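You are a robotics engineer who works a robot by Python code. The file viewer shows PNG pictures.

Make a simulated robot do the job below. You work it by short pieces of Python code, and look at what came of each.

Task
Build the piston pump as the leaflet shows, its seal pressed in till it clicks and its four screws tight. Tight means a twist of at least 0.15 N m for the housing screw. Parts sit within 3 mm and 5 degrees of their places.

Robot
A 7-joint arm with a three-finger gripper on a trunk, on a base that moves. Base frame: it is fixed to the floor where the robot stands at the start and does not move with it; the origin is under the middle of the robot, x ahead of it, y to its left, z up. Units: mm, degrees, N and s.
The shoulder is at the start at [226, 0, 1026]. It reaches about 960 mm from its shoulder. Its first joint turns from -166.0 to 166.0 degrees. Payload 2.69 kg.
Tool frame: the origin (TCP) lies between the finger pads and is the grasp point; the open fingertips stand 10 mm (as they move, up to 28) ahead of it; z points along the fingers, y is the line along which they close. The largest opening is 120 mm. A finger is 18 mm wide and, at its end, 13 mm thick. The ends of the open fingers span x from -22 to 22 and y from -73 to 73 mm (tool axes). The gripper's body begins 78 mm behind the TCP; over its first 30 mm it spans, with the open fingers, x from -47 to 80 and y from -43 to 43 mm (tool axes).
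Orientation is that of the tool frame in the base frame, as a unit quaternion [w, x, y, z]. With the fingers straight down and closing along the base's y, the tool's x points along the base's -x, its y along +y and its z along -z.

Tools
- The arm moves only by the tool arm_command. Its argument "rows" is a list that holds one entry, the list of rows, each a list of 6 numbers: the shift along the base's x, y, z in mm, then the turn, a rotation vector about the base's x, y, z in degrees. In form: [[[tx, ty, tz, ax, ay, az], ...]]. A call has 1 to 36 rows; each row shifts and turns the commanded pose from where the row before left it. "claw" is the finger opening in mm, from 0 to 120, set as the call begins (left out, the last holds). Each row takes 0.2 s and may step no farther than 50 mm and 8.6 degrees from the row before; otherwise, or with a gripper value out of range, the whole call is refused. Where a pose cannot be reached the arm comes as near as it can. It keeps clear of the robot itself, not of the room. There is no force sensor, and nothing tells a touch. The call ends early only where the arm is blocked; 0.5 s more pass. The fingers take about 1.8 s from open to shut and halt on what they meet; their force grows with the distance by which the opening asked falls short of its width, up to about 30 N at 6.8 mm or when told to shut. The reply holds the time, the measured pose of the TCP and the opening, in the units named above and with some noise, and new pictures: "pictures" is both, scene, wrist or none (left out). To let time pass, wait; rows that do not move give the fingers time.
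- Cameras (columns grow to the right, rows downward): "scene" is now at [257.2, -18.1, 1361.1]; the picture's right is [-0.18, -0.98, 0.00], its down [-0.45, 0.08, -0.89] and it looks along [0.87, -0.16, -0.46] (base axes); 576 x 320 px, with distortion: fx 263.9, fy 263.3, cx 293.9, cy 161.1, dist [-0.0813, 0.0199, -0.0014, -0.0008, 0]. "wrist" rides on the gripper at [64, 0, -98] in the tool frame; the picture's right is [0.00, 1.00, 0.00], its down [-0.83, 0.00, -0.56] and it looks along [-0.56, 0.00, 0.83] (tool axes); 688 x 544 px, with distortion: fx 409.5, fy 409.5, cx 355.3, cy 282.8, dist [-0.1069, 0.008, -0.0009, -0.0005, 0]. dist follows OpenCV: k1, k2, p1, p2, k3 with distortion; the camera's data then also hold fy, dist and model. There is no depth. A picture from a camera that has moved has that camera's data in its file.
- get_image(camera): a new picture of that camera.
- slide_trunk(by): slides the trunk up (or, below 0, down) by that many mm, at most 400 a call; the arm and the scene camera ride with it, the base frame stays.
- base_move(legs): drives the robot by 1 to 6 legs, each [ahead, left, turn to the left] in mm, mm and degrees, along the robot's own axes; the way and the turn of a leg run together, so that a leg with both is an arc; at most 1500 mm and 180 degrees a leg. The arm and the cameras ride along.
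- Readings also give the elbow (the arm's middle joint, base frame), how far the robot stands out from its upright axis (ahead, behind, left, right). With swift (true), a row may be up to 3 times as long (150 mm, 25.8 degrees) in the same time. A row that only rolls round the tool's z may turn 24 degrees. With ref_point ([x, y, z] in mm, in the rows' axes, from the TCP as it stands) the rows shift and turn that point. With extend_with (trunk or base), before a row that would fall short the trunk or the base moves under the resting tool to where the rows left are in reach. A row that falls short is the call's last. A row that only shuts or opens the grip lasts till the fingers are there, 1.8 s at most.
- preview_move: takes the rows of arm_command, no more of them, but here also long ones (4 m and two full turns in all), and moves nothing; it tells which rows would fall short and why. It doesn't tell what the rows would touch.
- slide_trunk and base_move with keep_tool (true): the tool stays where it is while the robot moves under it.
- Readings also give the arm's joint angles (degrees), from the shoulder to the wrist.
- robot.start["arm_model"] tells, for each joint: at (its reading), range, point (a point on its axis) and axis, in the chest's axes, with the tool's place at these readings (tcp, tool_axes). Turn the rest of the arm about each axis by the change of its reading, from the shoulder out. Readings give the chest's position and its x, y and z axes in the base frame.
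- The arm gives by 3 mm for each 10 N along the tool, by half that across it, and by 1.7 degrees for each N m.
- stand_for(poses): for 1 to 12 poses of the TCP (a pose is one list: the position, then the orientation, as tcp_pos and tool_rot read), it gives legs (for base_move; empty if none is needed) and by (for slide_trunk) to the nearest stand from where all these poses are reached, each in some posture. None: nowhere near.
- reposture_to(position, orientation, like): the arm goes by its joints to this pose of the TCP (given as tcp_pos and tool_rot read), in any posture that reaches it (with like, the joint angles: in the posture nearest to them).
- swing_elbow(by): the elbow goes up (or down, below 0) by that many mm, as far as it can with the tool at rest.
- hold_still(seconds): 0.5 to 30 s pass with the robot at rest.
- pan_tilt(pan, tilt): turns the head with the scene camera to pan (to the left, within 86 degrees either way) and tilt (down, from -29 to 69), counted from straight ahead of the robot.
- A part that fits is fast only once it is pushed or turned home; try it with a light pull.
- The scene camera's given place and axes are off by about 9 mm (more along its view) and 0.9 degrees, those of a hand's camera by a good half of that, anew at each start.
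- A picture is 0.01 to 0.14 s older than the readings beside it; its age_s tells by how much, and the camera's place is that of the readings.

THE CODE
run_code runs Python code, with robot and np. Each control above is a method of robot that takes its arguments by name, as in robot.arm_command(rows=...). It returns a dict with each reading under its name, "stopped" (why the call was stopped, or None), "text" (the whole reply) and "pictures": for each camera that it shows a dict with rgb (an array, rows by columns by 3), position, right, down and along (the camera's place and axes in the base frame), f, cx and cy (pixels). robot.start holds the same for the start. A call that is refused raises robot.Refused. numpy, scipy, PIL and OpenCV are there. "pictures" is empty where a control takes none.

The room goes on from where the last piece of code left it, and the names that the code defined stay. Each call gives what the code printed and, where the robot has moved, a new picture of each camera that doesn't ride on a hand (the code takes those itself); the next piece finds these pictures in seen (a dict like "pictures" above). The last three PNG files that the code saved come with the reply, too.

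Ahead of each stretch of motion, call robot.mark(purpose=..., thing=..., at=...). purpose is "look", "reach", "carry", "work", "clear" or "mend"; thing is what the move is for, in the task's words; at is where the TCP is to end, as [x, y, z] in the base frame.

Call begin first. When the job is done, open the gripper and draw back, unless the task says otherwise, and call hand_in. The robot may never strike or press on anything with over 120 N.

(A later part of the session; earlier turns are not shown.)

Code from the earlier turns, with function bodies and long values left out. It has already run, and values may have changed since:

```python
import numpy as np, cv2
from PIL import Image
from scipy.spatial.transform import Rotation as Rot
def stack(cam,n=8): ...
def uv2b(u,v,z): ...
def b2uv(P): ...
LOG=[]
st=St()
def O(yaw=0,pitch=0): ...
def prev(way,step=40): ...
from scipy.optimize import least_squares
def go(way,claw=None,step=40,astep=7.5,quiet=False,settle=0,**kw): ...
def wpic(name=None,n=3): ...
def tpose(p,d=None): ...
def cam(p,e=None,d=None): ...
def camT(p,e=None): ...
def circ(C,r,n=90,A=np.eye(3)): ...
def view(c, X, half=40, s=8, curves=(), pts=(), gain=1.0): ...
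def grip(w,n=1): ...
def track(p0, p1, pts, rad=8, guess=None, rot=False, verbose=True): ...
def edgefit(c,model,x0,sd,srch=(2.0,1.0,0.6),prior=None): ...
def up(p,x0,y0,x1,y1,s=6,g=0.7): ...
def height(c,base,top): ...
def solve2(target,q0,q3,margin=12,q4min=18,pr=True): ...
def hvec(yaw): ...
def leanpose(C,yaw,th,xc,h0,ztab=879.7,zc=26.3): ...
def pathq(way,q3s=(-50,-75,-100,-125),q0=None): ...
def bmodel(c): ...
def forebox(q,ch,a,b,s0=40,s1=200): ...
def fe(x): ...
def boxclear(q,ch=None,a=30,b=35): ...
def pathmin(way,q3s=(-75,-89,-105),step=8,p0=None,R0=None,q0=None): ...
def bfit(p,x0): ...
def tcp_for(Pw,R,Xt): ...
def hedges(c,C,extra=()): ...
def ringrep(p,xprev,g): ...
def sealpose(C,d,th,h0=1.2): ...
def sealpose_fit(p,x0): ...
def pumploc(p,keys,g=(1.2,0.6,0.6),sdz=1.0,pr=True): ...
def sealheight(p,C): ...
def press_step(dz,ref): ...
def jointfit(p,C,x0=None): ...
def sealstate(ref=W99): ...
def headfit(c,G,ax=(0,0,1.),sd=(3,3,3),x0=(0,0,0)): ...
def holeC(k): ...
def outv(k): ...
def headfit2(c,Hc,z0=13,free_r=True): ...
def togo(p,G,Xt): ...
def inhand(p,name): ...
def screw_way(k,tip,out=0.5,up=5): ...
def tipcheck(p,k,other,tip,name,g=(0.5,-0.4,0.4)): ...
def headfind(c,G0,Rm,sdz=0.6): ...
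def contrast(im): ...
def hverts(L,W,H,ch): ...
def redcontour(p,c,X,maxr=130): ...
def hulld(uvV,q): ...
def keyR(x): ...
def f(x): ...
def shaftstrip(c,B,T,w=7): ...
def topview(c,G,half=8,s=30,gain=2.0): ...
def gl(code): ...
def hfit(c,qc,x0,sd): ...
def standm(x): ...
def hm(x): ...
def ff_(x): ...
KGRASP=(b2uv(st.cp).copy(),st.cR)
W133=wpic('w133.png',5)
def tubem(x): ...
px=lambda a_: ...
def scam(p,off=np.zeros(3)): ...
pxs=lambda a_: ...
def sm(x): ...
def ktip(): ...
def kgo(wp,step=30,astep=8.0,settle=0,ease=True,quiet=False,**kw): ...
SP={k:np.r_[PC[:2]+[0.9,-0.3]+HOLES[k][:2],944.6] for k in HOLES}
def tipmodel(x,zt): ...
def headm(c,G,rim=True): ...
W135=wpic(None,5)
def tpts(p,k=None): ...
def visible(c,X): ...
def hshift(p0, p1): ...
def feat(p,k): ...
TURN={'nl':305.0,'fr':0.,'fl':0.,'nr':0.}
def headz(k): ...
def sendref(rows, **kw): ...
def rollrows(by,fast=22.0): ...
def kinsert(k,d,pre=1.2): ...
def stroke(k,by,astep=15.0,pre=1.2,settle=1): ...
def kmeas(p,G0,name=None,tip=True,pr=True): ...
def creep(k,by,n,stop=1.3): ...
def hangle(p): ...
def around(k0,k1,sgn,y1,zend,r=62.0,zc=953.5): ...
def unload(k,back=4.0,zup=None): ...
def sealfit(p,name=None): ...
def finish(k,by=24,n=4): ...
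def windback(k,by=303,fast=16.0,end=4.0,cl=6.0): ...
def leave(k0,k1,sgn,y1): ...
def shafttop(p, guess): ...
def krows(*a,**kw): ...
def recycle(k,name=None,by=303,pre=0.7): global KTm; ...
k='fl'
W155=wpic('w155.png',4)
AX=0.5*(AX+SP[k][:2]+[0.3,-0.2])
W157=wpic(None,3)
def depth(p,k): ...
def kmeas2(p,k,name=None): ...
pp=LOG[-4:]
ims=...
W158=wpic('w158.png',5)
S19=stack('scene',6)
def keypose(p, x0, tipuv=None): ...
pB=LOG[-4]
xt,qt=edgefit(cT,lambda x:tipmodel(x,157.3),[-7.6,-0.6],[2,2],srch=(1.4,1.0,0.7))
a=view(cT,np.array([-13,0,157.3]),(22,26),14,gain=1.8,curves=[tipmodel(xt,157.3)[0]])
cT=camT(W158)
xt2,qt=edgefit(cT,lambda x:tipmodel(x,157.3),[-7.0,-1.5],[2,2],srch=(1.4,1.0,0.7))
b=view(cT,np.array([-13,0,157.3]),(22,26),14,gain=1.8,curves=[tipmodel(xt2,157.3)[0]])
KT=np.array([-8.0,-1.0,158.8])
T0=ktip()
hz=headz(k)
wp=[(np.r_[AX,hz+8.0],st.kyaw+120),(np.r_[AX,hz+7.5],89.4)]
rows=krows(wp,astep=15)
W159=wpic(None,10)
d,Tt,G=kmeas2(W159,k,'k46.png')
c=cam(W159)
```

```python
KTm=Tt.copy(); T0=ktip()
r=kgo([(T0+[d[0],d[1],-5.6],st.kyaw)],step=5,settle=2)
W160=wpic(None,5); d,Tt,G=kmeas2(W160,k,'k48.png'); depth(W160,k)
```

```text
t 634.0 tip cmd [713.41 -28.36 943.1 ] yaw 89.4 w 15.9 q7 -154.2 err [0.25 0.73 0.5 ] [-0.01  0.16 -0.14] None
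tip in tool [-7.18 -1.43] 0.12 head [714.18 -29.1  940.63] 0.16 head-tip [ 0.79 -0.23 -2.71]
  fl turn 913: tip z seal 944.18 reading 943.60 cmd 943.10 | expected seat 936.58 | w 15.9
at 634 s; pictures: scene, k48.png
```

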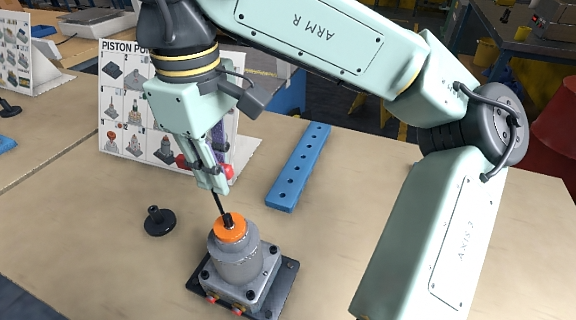

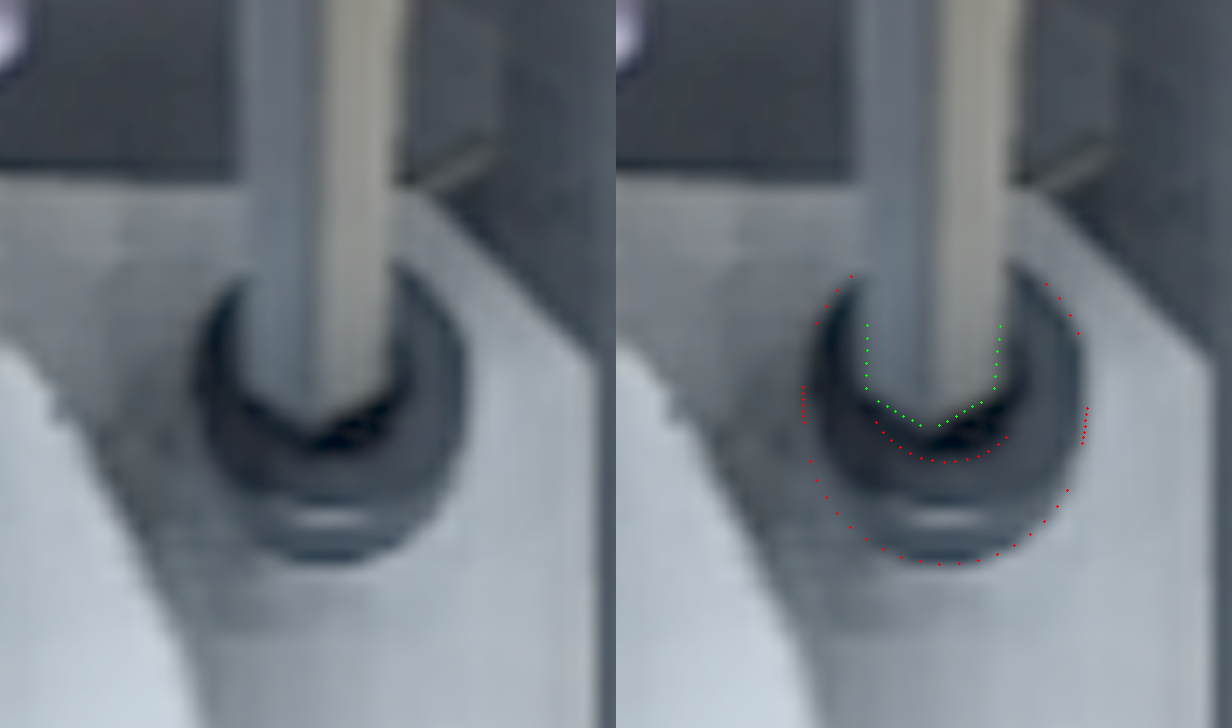

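```python
T0=ktip()
r=kgo([(T0+[0.55,-0.25,-1.2],st.kyaw),(T0+[0.55,-0.25,-5.7],st.kyaw)],step=3,settle=2)
W161=wpic(None,5); _=kmeas(W161,np.r_[SP[k][:2],headz(k)-0.6],'k49.png',tip=False); depth(W161,k)
pts_=tpts(W160,k); print(len(pts_)); x=track(W160,W161,pts_,rad=7); print(hshift(W160,W161))
```

```text
t 635.1 tip cmd [713.98 -28.57 937.4 ] yaw 89.4 w 15.9 q7 -154.2 err [-0.87  0.73  0.5 ] [-0.25  0.06 -0.14] None
tip in tool [-7.18 -1.41] 0 head [713.61 -28.84 940.63] 0.25 head-tip [-0.05  0.36  3.29]
  fl turn 913: tip z seal 938.51 reading 937.87 cmd 937.40 | expected seat 936.58 | w 15.9
7
cmd shift [ 0.57 -0.21 -5.7 ] true minus cmd [ 0.35 -0.05  0.99] rms 0.37
[ 0.   -0.05 -0.04  0.05]
at 635 s; pictures: scene, k49.png
```

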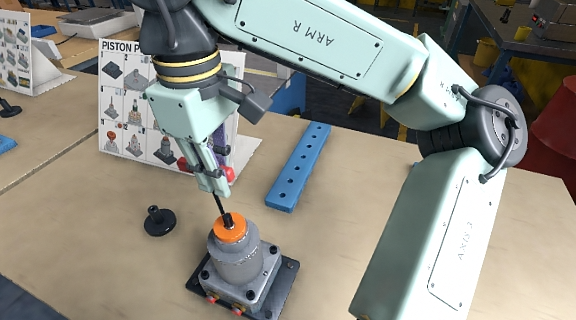

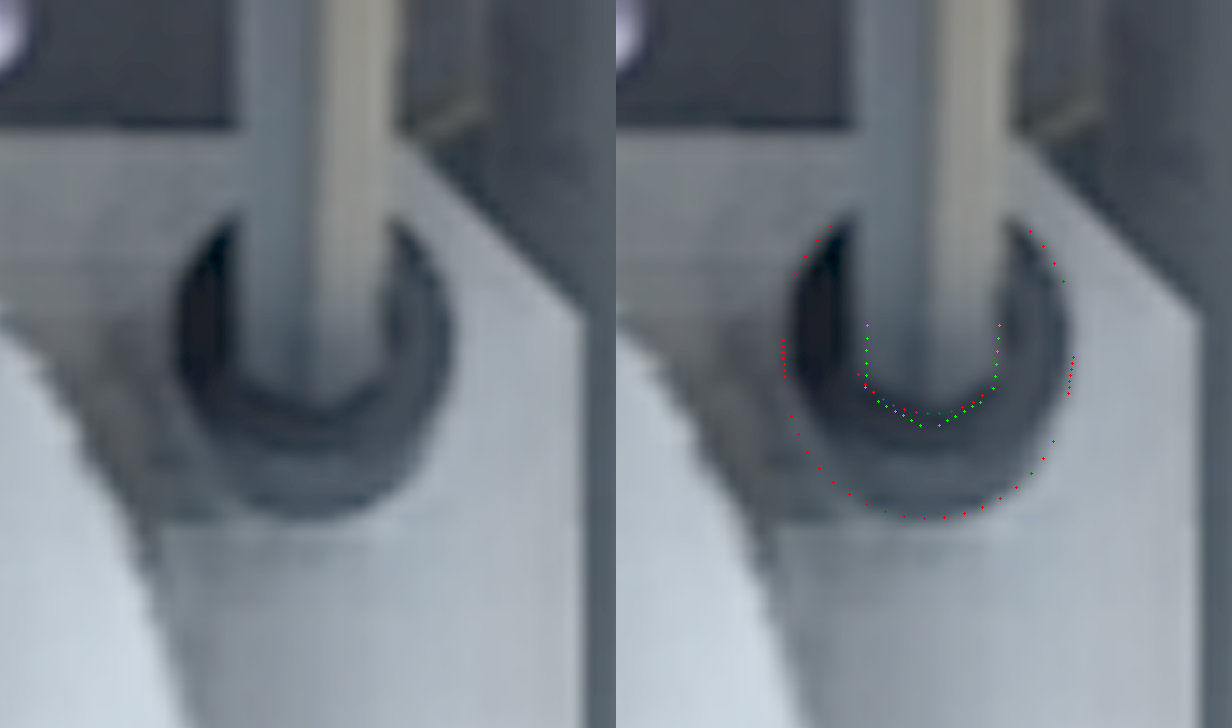

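```python
Tn=ktip(); print(Tn)
r=kgo([(Tn+[0,0,-1.3],st.kyaw)],ease=False,quiet=True)
KT=np.array([-18.3,0.3,157.9]); print(ktip())
r=kgo([(np.r_[714.3,-29.6,935.8],st.kyaw)],step=3,settle=1)
W162=wpic('w162.png',5); depth(W162,k)
cT=camT(W162); print(keypose(W162,np.zeros(6)), hshift(W133,W162))
Image.fromarray(view(cT,np.array([-15,0,157.3]),(22,26),14,gain=1.8,curves=[tipmodel(KT[:2],157.9)[0]])).save('k50.png')
```

```text
[713.98 -28.57 937.4 ]
[712.79 -18.25 937.  ]
t 636.9 tip cmd [714.26 -29.61 935.8 ] yaw 89.4 w 15.4 q7 -157.2 err [-0.49  0.56  0.1 ] [ 0.47  0.2  -0.14] None
  fl turn 913: tip z seal 937.53 reading 936.07 cmd 935.80 | expected seat 936.58 | w 15.4
(array([-2.73,  0.22,  4.56, -2.46, -2.88, -0.32]), array([-28.97,   6.95, 162.12]), np.float64(0.3146165151039447)) [-0.54 -0.92 -1.61  0.37]
at 637 s; pictures: scene, w162.png, k50.png
```

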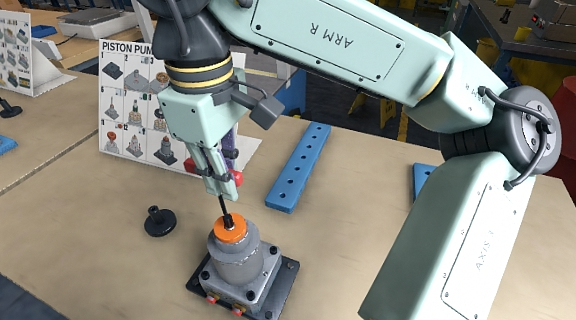

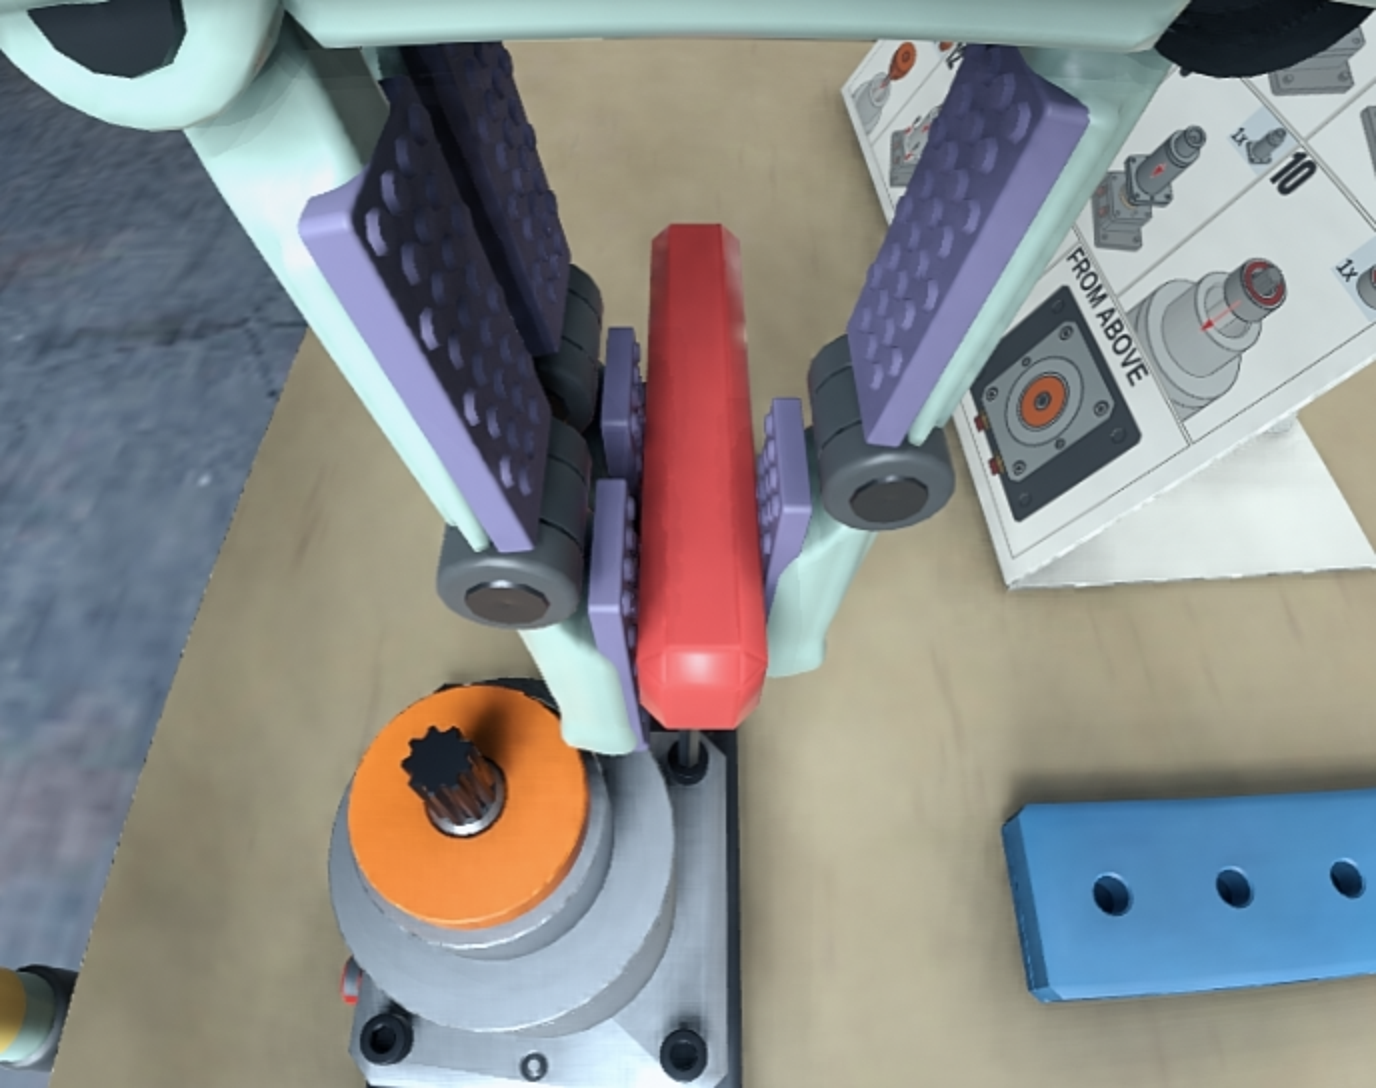

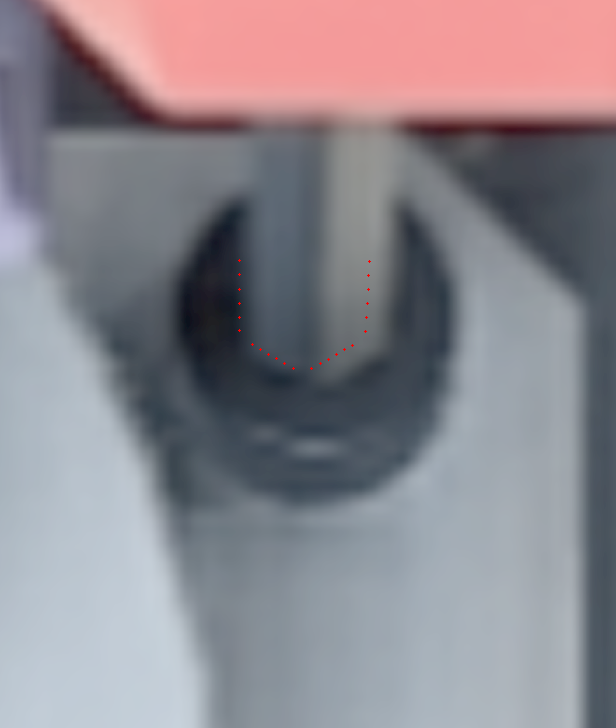

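```python
robot.mark(purpose='work',thing='housing screw',at=list(map(float,uv2b(*tcp_for(SP[k]-[0,0,10],O(st.kyaw),KT)))))
AX=np.array([714.5,-29.8])
r=stroke(k,303,pre=1.0); W163=wpic(None,4); z=depth(W163,k); print(np.round(hangle(W163),2),hshift(W133,W163))
ims=[view(camT(p),np.array([-17,0,157.9]),(22,26),14,gain=1.8) for p in (W157,W163)]
Image.fromarray(np.hstack(ims)).save('k51.png')
```

```text
t 641.7 yaw -213.6 q7 134.8 w 15.6 err [-1.17  0.18  0.8 ] [ 0.11 -0.02 -0.12] None
  fl turn 1216: tip z seal 935.31 reading 935.01 cmd 934.20 | expected seat 935.53 | w 15.6
[0.01 0.28 0.26] [-0.78 -1.76 -1.59 -0.39]
at 642 s; pictures: scene, k51.png
```

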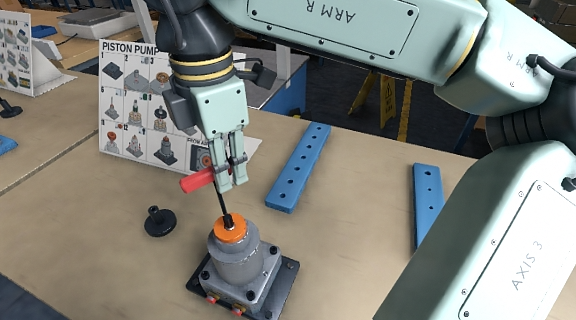

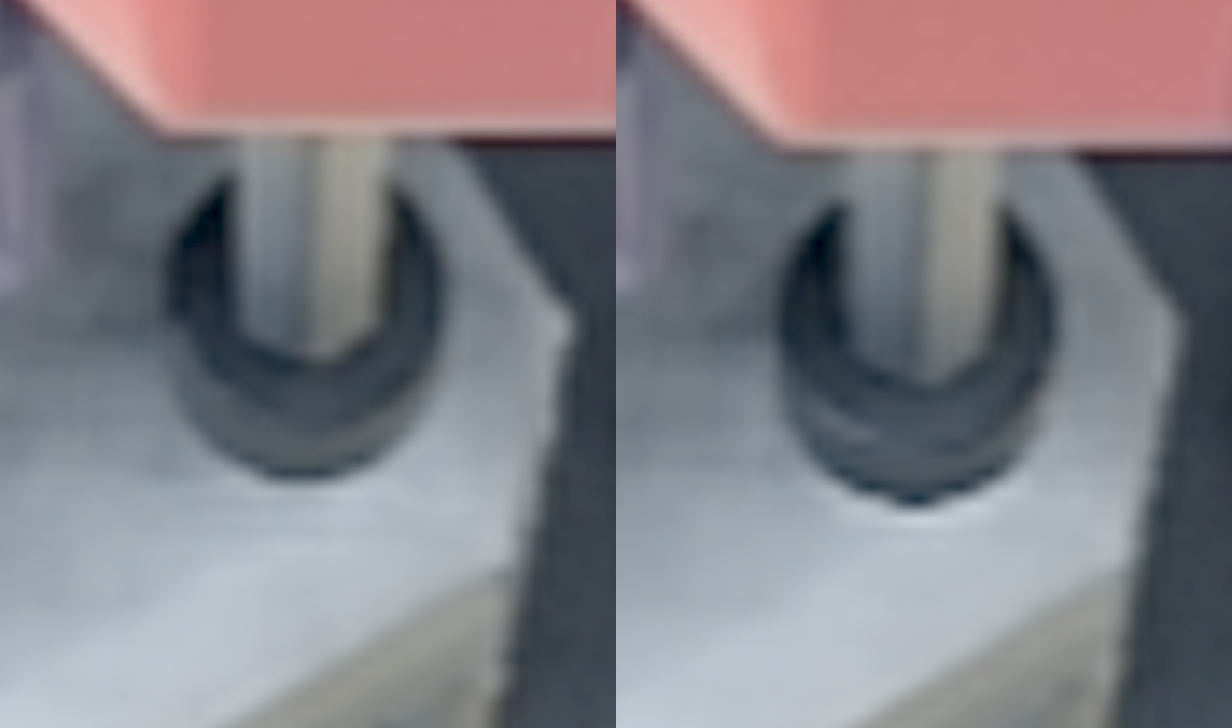

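```python
T0=ktip(); y=st.kyaw; hz=headz(k)
r=kgo([(T0+[0,0,1.5],y+3),(np.r_[T0[:2],hz+6.0],y+3)],step=5,astep=3.5,ease=False,settle=1)
p=wpic(None,2); hs=hshift(W163,p); print('handle moved',hs)
assert np.abs(hs).max()<2.0
r=kgo([(np.r_[AX,hz+6.0],y+263),(np.r_[AX,hz+4.0],y+303)],astep=16,settle=3,swift=True)
W164=wpic(None,4); hs=hshift(W163,W164); print('handle moved',hs)
KTm=np.array([-17.6,0,157.9]); d,Tt,G=kmeas2(W164,k,'k52.png'); depth(W164,k)
```

```text
t 642.7 tip cmd [714.46 -29.79 946.2 ] yaw -210.6 w 15.6 q7 131.9 err [-1.17  1.3   0.5 ] [ 0.04  0.23 -0.08] None
handle moved [ 0.02 -0.08  0.06 -0.05]
t 647.4 tip cmd [714.54 -29.76 944.2 ] yaw 89.4 w 15.0 q7 -155.1 err [ 0.32  0.51 -0.3 ] [-0.09  0.07  0.18] None
handle moved [ 0.31  1.12  0.24 -0.14]
tip in tool [-17.54  -0.07] 0.11 head [714.23 -29.05 939.58] 0.24 head-tip [-0.58  1.33 -4.66]
  fl turn 1216: tip z seal 945.26 reading 943.88 cmd 944.20 | expected seat 935.53 | w 15.0
at 647 s; pictures: scene, k52.png
```

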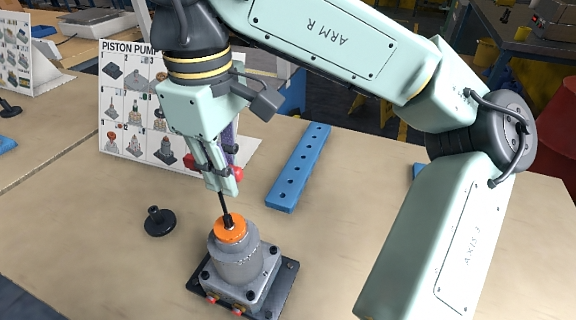

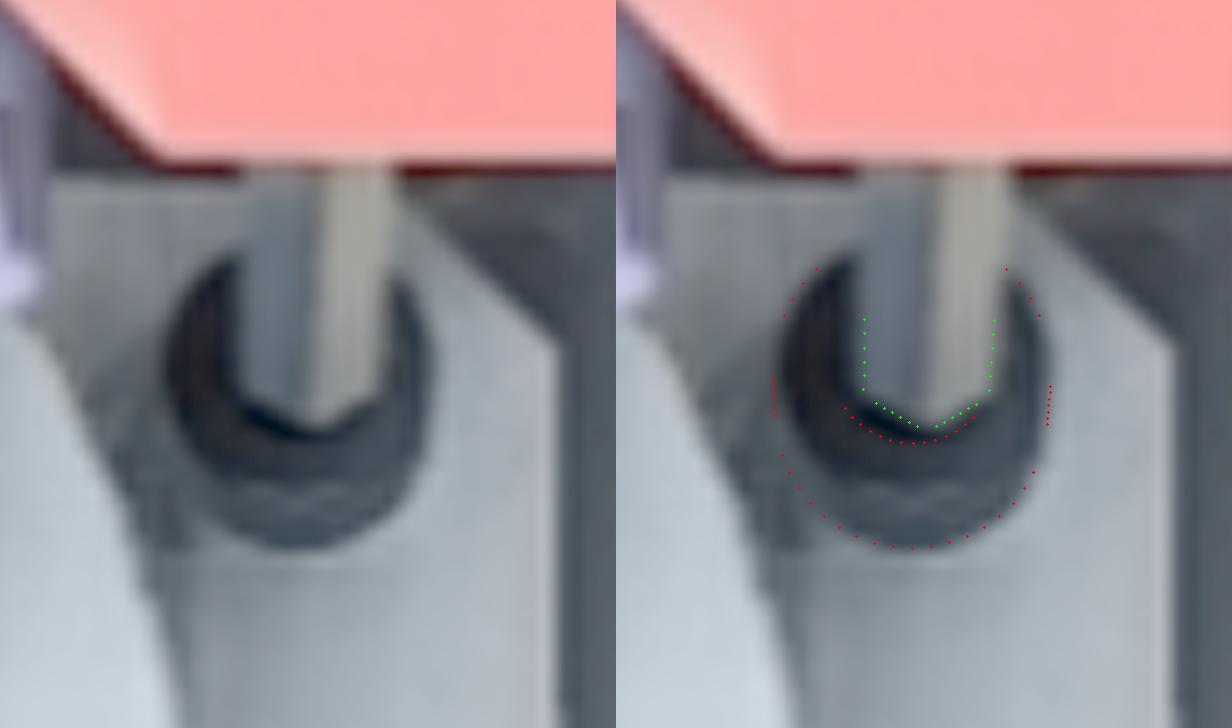

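```python
KTm=Tt.copy()
kinsert(k,d*[0.8,0.85,1],pre=0.8); W165=wpic(None,3); z=depth(W165,k); print(hshift(W164,W165))
_=kmeas(W165,np.r_[SP[k][:2],headz(k)-0.6],'k53.png',tip=False)
assert z<headz(k)-2.8 and np.abs(hshift(W164,W165)).max()<1.5
r=stroke(k,1440-TURN[k],pre=0.7); p=wpic(None,2); z=depth(p,k); print(np.round(hangle(p),2))
assert p['w']<16.2 and not r['stopped']
p,seated=finish(k,28,4); print(seated)
if p is not None: Image.fromarray(p['rgb'][::-1,::-1]).resize((1376,1088),Image.BICUBIC).save('w166.png')
```

```text
fl turn 1216: tip z seal 936.57 reading 934.77 cmd 934.40 | expected seat 935.53 | w 15.0
[ 0.02 -0.3  -0.19  0.03]
tip in tool [-17.54  -0.07] 0 head [714.64 -29.43 939.58] 0.23 head-tip [0.02 0.04 4.76]
t 652.1 yaw -134.6 q7 58.9 w 15.3 err [-0.66  1.3   0.3 ] [-0.21  0.15 -0.01] None
  fl turn 1440: tip z seal nan reading 934.08 cmd 933.70 | expected seat 934.75 | w 15.3
[-0.02  0.16  0.19]
t 653.3 turn 1468 q7 86 w 15.3 handle 0.07 (far 0.19 near 0.10) wrist lag 0.44 z err 0.5
t 654.4 turn 1496 q7 112 w 16.0 handle 1.13 (far 1.25 near -0.24) wrist lag 1.12 z err 0.8
True
at 654 s; pictures: scene, k53.png, w166.png
```

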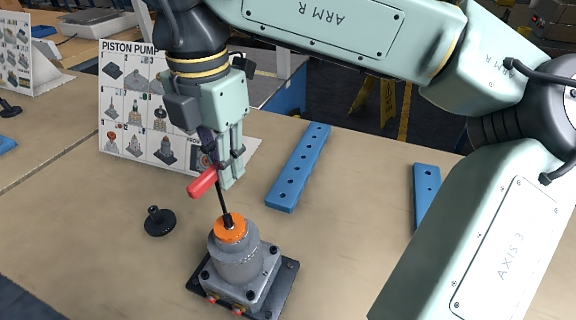

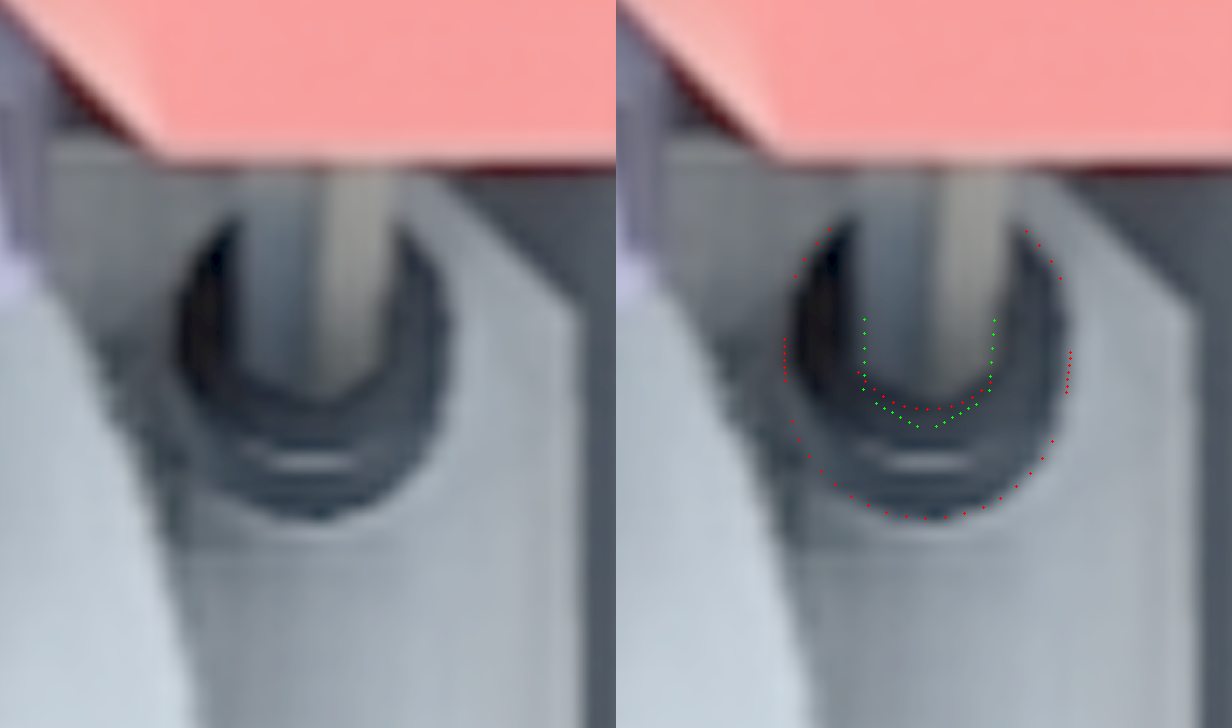

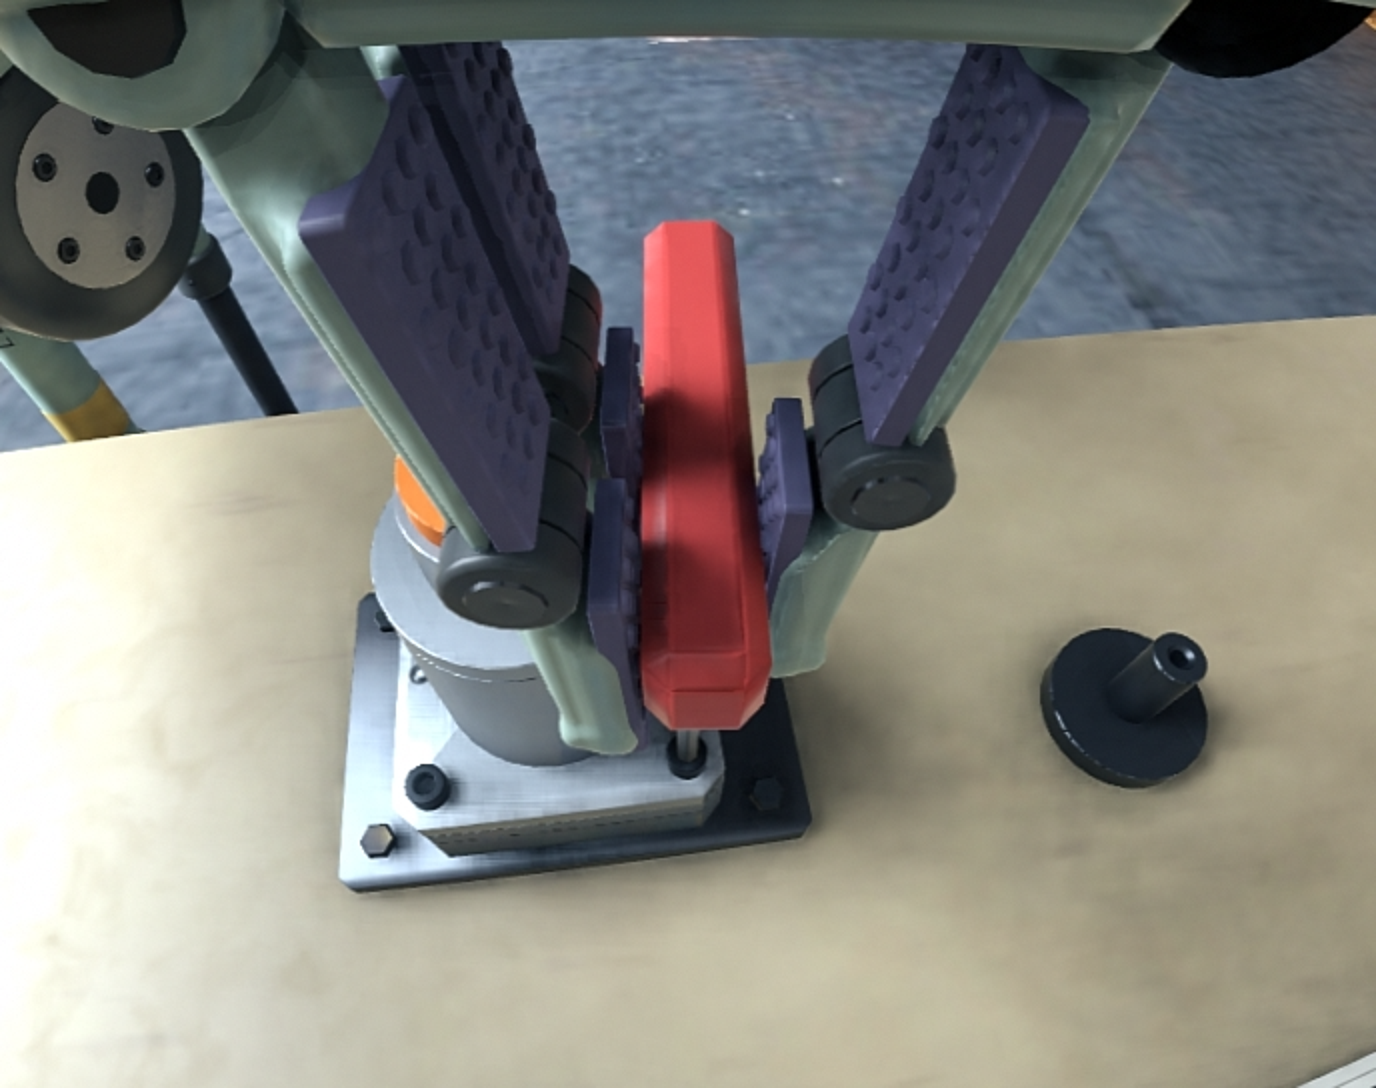

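```python
Wlast=p
robot.mark(purpose='carry',thing='hex key',at=list(map(float,uv2b(*KGRASP[0]))))
T0=ktip(); y=st.kyaw
r=kgo([(T0+[0,0,1.2],y+4),(np.r_[T0[:2],947.0],y+4)],step=5,astep=4.5,ease=False)
p=wpic(None,2); hs=hshift(W163,p); print('handle moved',hs)
assert np.abs(hs).max()<2.5
KS2=np.array([709.3,149.4,937.5])
wp=[(np.r_[T0[:2]+[0,20],953.0],y+15),(KS2+[0,-15,10],-62),(KS2,-56.5)]
rows=krows(wp); print(robot.preview_move(rows=[rows])['text'])
r=kgo(wp,settle=2)
W167=wpic('w167.png',4); c=cam(W167); t,Rm=tpose(W167); cT=camT(W167)
xt,qt=edgefit(cT,lambda x:tipmodel(x,KT[2]),KTm[:2],[1,1],srch=(1.4,1.0,0.7)); print('tip',xt,qt)
xs,q=edgefit(c,standm,[709.2,149.4,31.8,10.9,0,10,50],[3,3,.1,.1,0.3,1,1],srch=(2,1,0.7,0.5)); print('stand',xs,q)
Tw=t+Rm@np.r_[xt,KT[2]]; Top=np.r_[xs[:2],931.5]; print('stand-tip',Top-Tw)
Image.fromarray(np.hstack([view(c,Tw,(26,30),12,gain=2.0),view(c,Tw,(26,30),12,gain=2.0,curves=[circ(Top,9.7),circ(Top,4.7),t+tipmodel(xt,KT[2])[0]@Rm.T])])).save('k54.png')
```

```text
t 655.5 tip cmd [714.51 -29.75 947.  ] yaw -186.6 w 15.4 q7 109.5 err [-0.74  1.42 -0.1 ] [-0.23  0.11 -0.02] None
handle moved [ 1.12  0.22 -0.77 -0.28]
every row is in reach
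t 659.8 tip cmd [709.31 149.37 937.5 ] yaw -56.5 w 15.4 q7 -8.3 err [-1.57  1.88  0.3 ] [-0.09 -0.21 -0.06] None
tip [-18.03  -0.44] 0.056345296185859914
stand [708.98 149.23  31.83  10.91   0.03  10.    50.  ] 0.106023529792857
stand-tip [ 0.86 -0.36 -5.99]
at 660 s; pictures: scene, w167.png, k54.png
```

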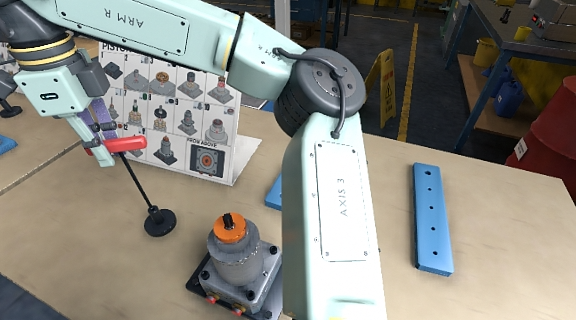

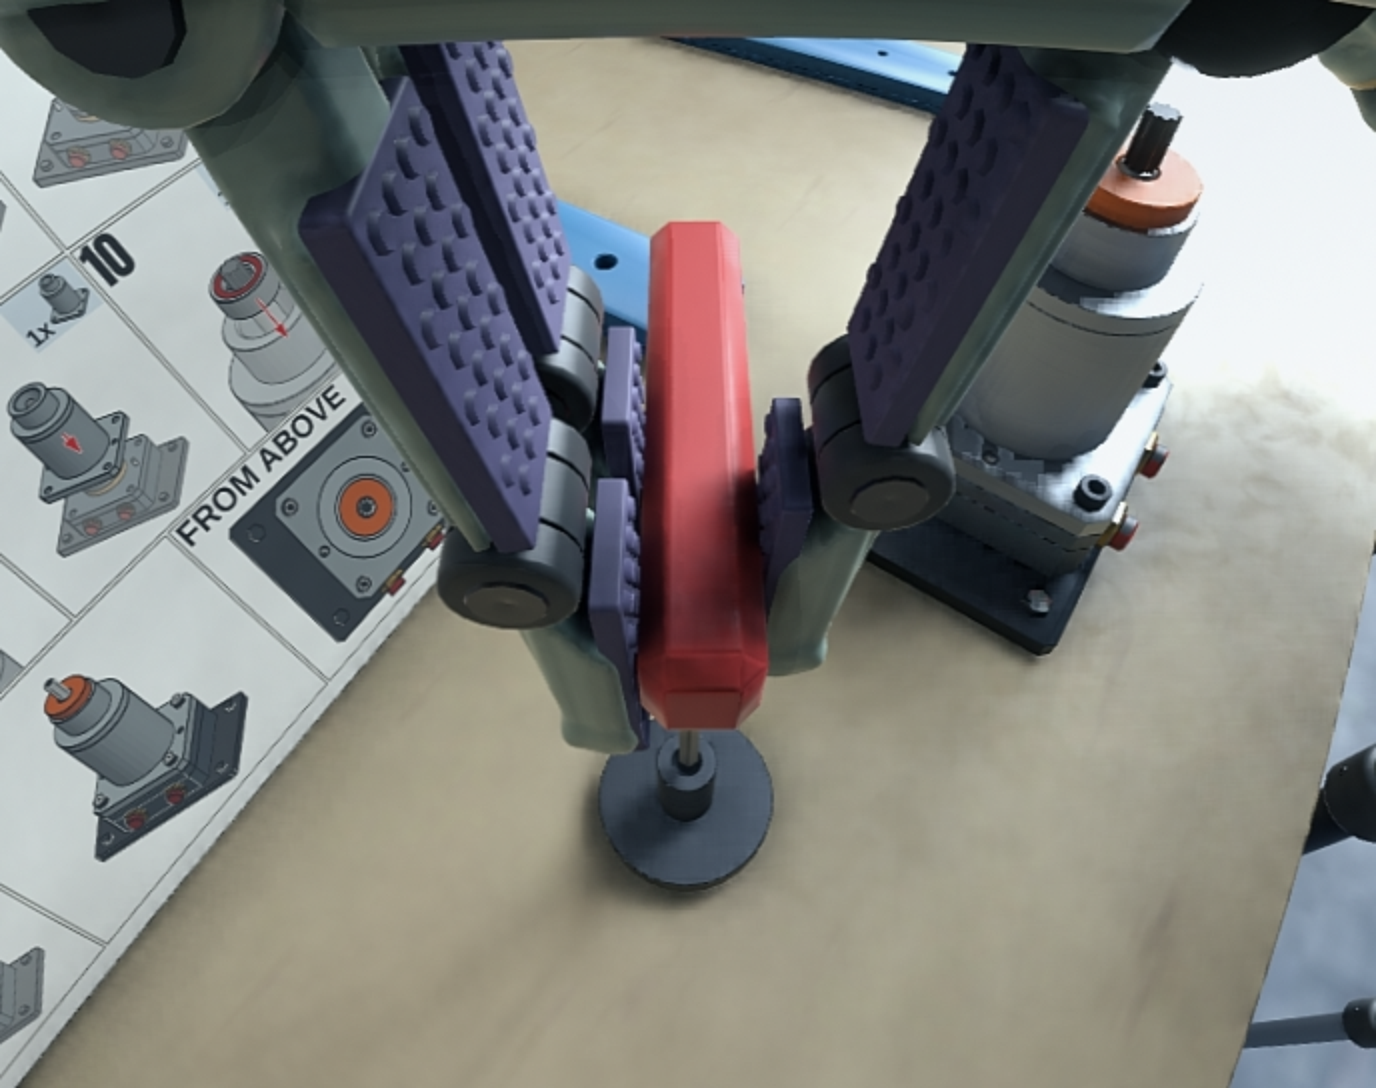

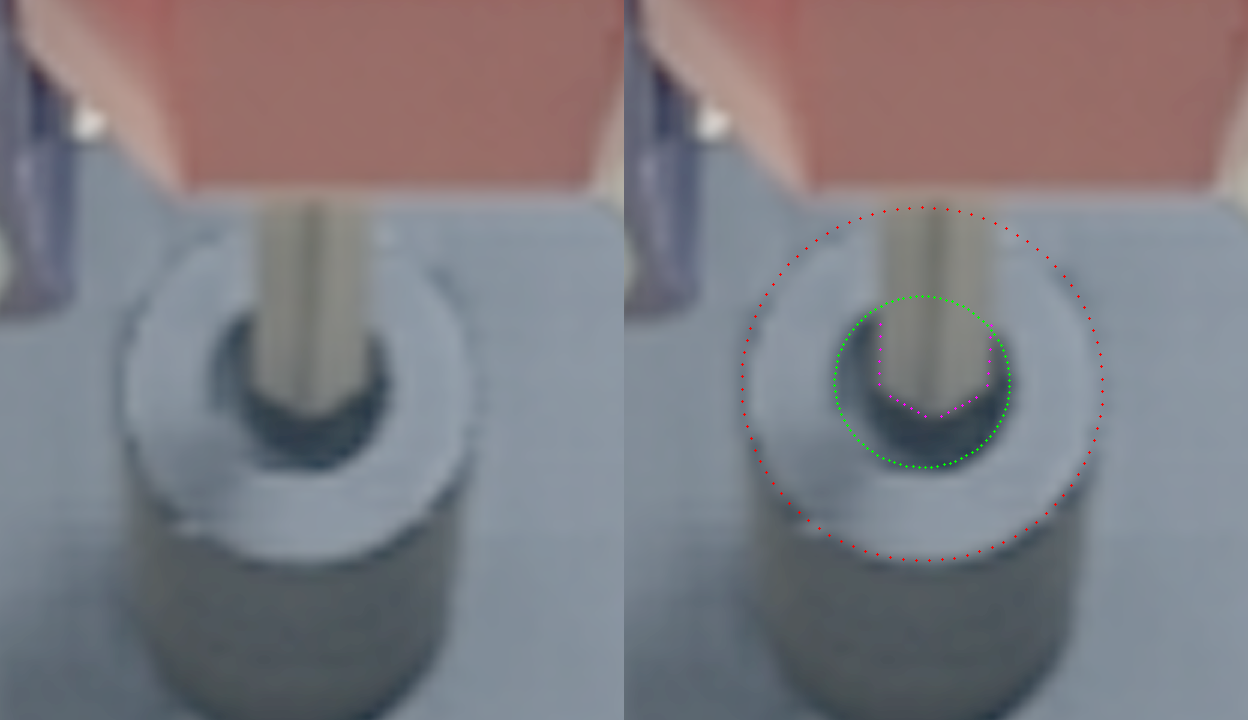

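```python
T0=ktip()
r=kgo([(T0+[0.7,-0.4,-3],-56.5),(T0+[0.7,-0.4,-11],-56.5)],step=5,settle=1)
W168=wpic(None,2); hs=hshift(W167,W168); ez=b2uv(st.p-st.cp)[2]; print(hs,ez)
Image.fromarray(view(camT(W168),KT,(26,30),12,gain=2.0)).save('k55.png')
assert np.abs(hs).max()<1.0 and ez<2.0
r=kgo([(np.r_[ktip()[:2]+[0,0.2],892.4],-56.5)],step=12,settle=1)
W169=wpic(None,2); print(hshift(W167,W169))
c=cam(W169); t,Rm=tpose(W169)
xs,q=edgefit(c,standm,[709.2,149.4,31.8,10.9,0,10,50],[3,3,.1,.1,0.3,1,1],srch=(2,1,0.7,0.5)); print('stand',xs,q,'in tool',Rm.T@(np.r_[xs[:2],890]-t))
```

```text
t 661.0 tip cmd [710.04 148.93 926.5 ] yaw -56.5 w 15.4 q7 -9.4 err [-0.72  0.4  -0.2 ] [-0.04 -0.11 -0.06] None
[-0.04 -0.05  0.13  0.11] -0.2000000000127784
t 662.3 tip cmd [710.07 149.13 892.4 ] yaw -56.5 w 15.4 q7 -8.2 err [-1.27  0.2  -0.9 ] [-0.09 -0.21 -0.06] None
[-0.5   0.02 -0.09  1.1 ]
stand [708.87 148.58  31.84  10.91   0.04  10.    50.  ] 0.12414400710813323 in tool [-18.28  -0.6  159.72]
at 662 s; pictures: scene, k55.png
```

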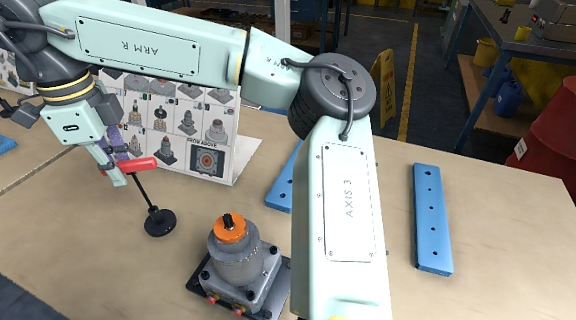

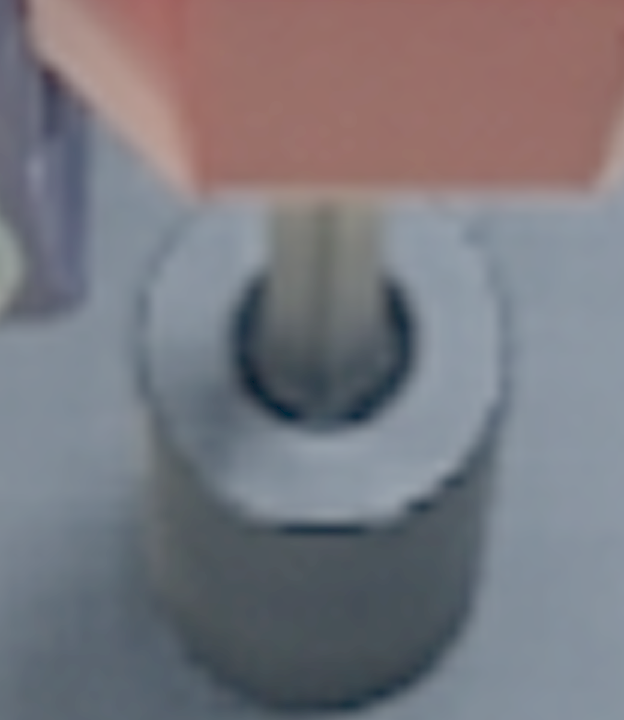

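```python
P=b2uv(st.cp); Pend=P+[-70,15,85]
way=[(P+[0,0,48],st.cR),(Pend,st.cR)]
prev(way)
robot.mark(purpose='clear',thing='hex key',at=list(map(float,uv2b(*Pend))))
grip(42,1)
r=go(way,claw=80,step=30,settle=1)
W170=wpic('w170.png',6); S20=stack('scene',8)
Image.fromarray(up(S20,80,130,320,320,5,0.8)).save('s20.png')
c=cam(W170); Image.fromarray(view(c,np.array([672,-69,960.]),(90,110),5,gain=1.5)).save('k56.png')
```

```text
5 every row is in reach
grip 41.6 t 663.1 err [-1.35  0.31 -1.  ]
t 665.1 tcp uv [ 628.69  179.25 1136.3 ] yaw-TH,pitch,roll [-56.56   0.21   0.09] w 80.4 q [-20.3, 119.9, -66.9, 88.3, -58.7, 111.0, -3.0] elbow [ 770. -119. 1226.] trunk [-612.0, 1.0] stopped None
   err to cmd [-1.04  0.03  1.  ] [-0.09 -0.21 -0.06]
at 665 s; pictures: scene, w170.png, s20.png, k56.png
```

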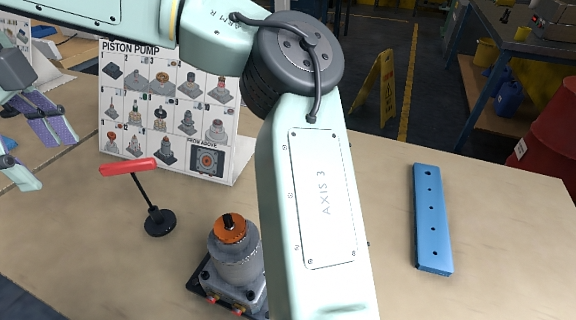

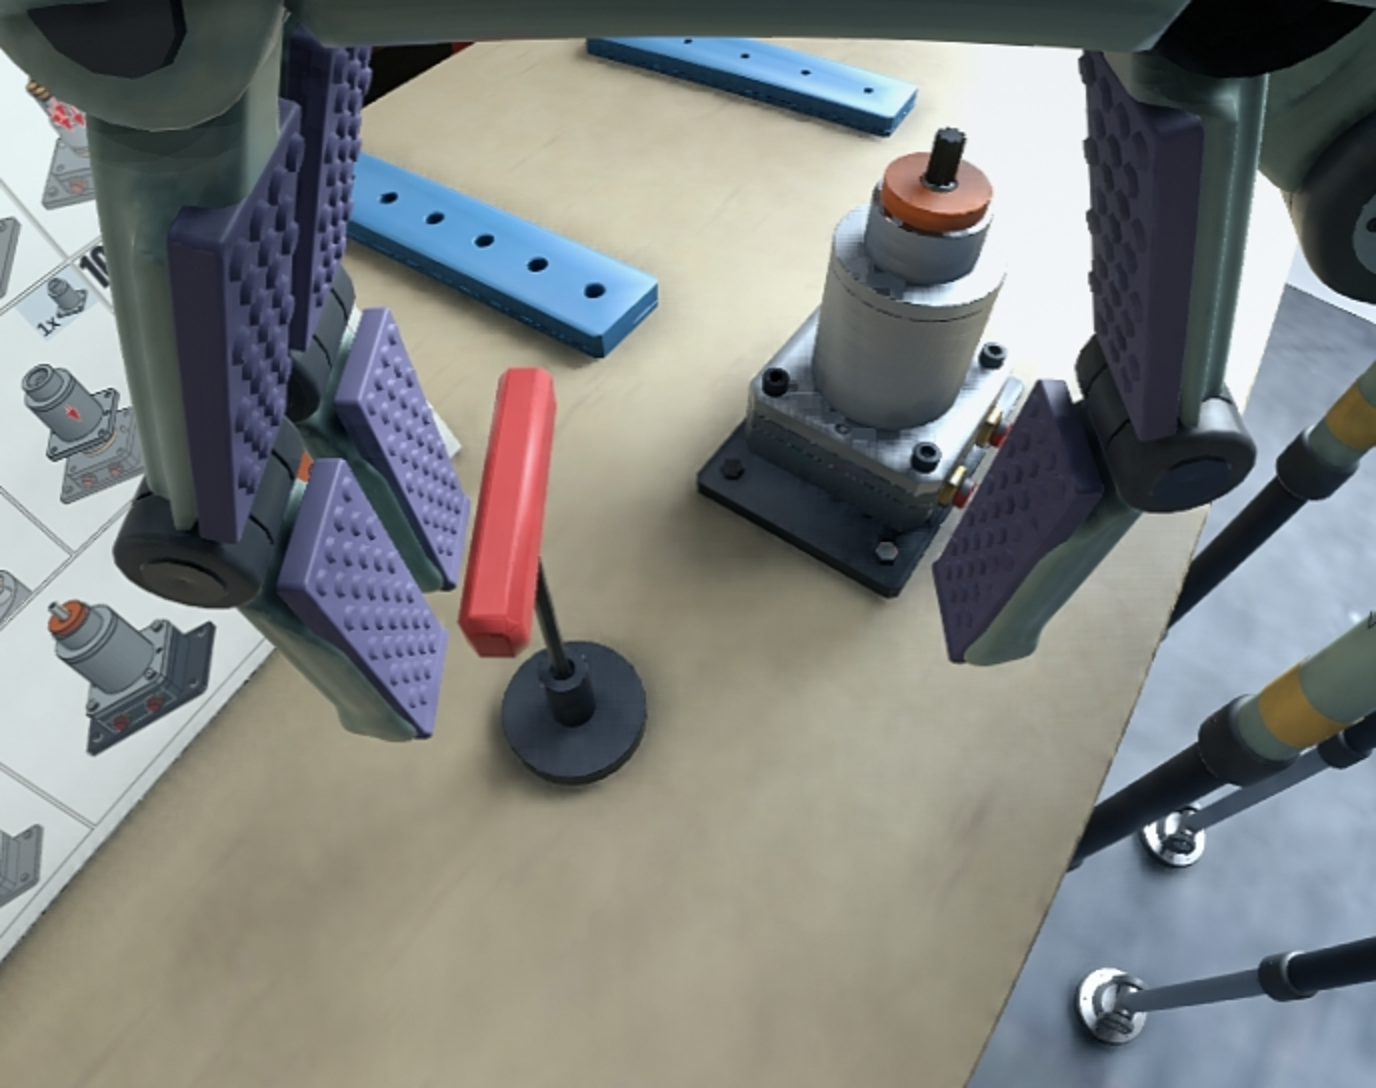

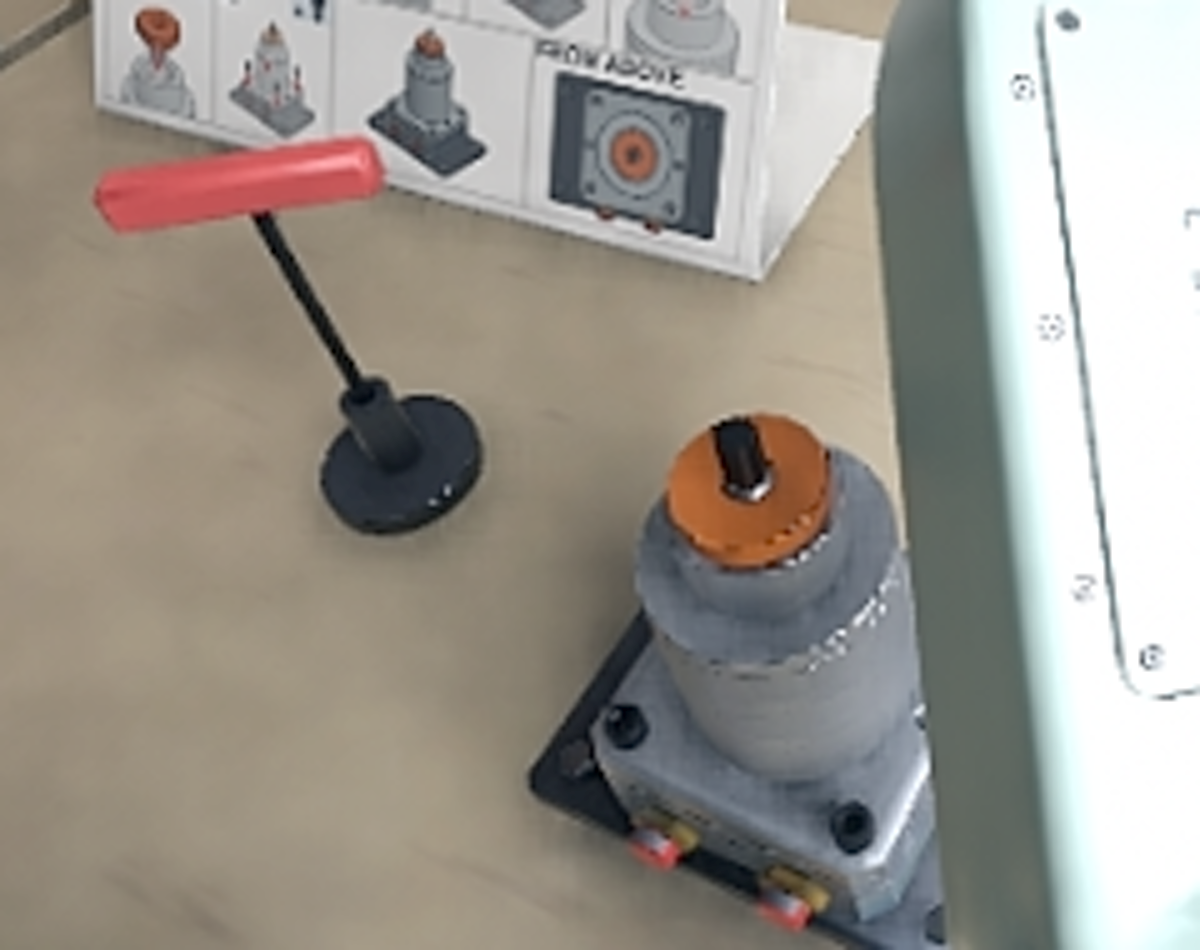

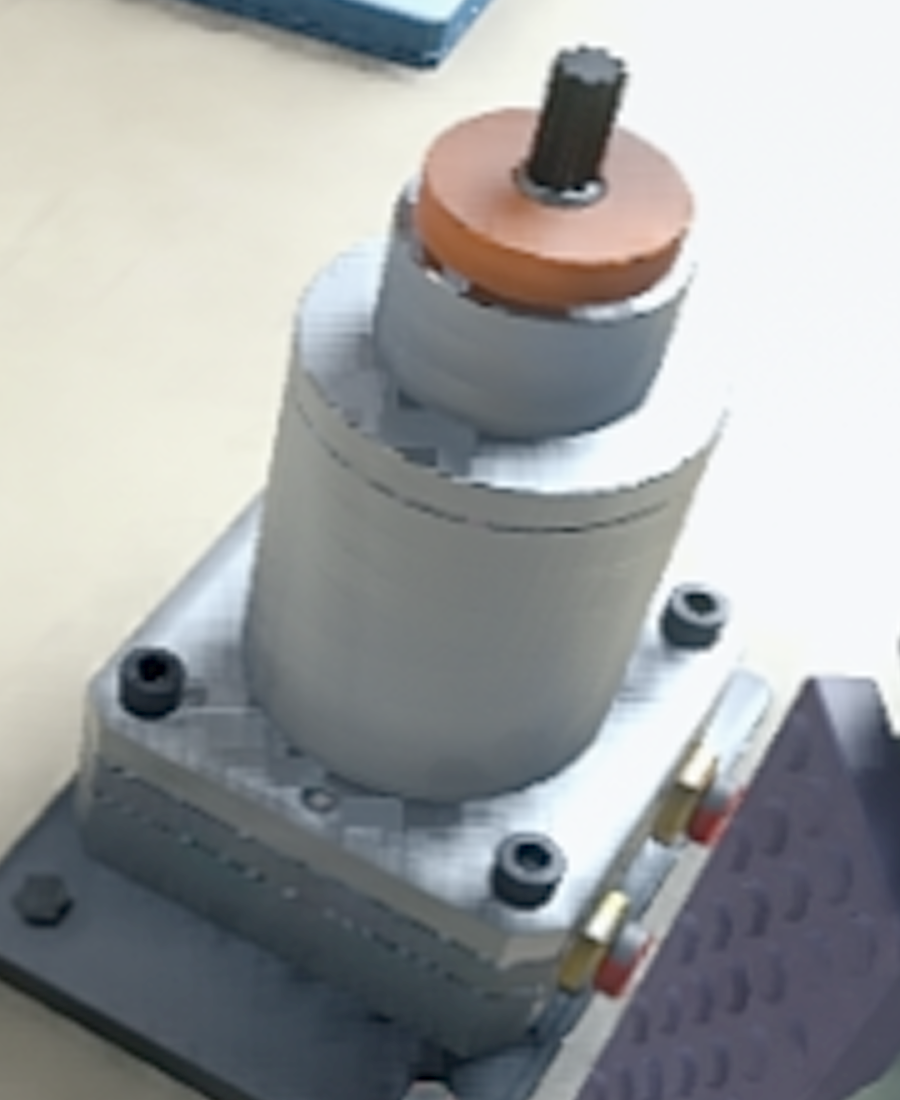

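Request:
hand_in()

```text
Handed in.
```

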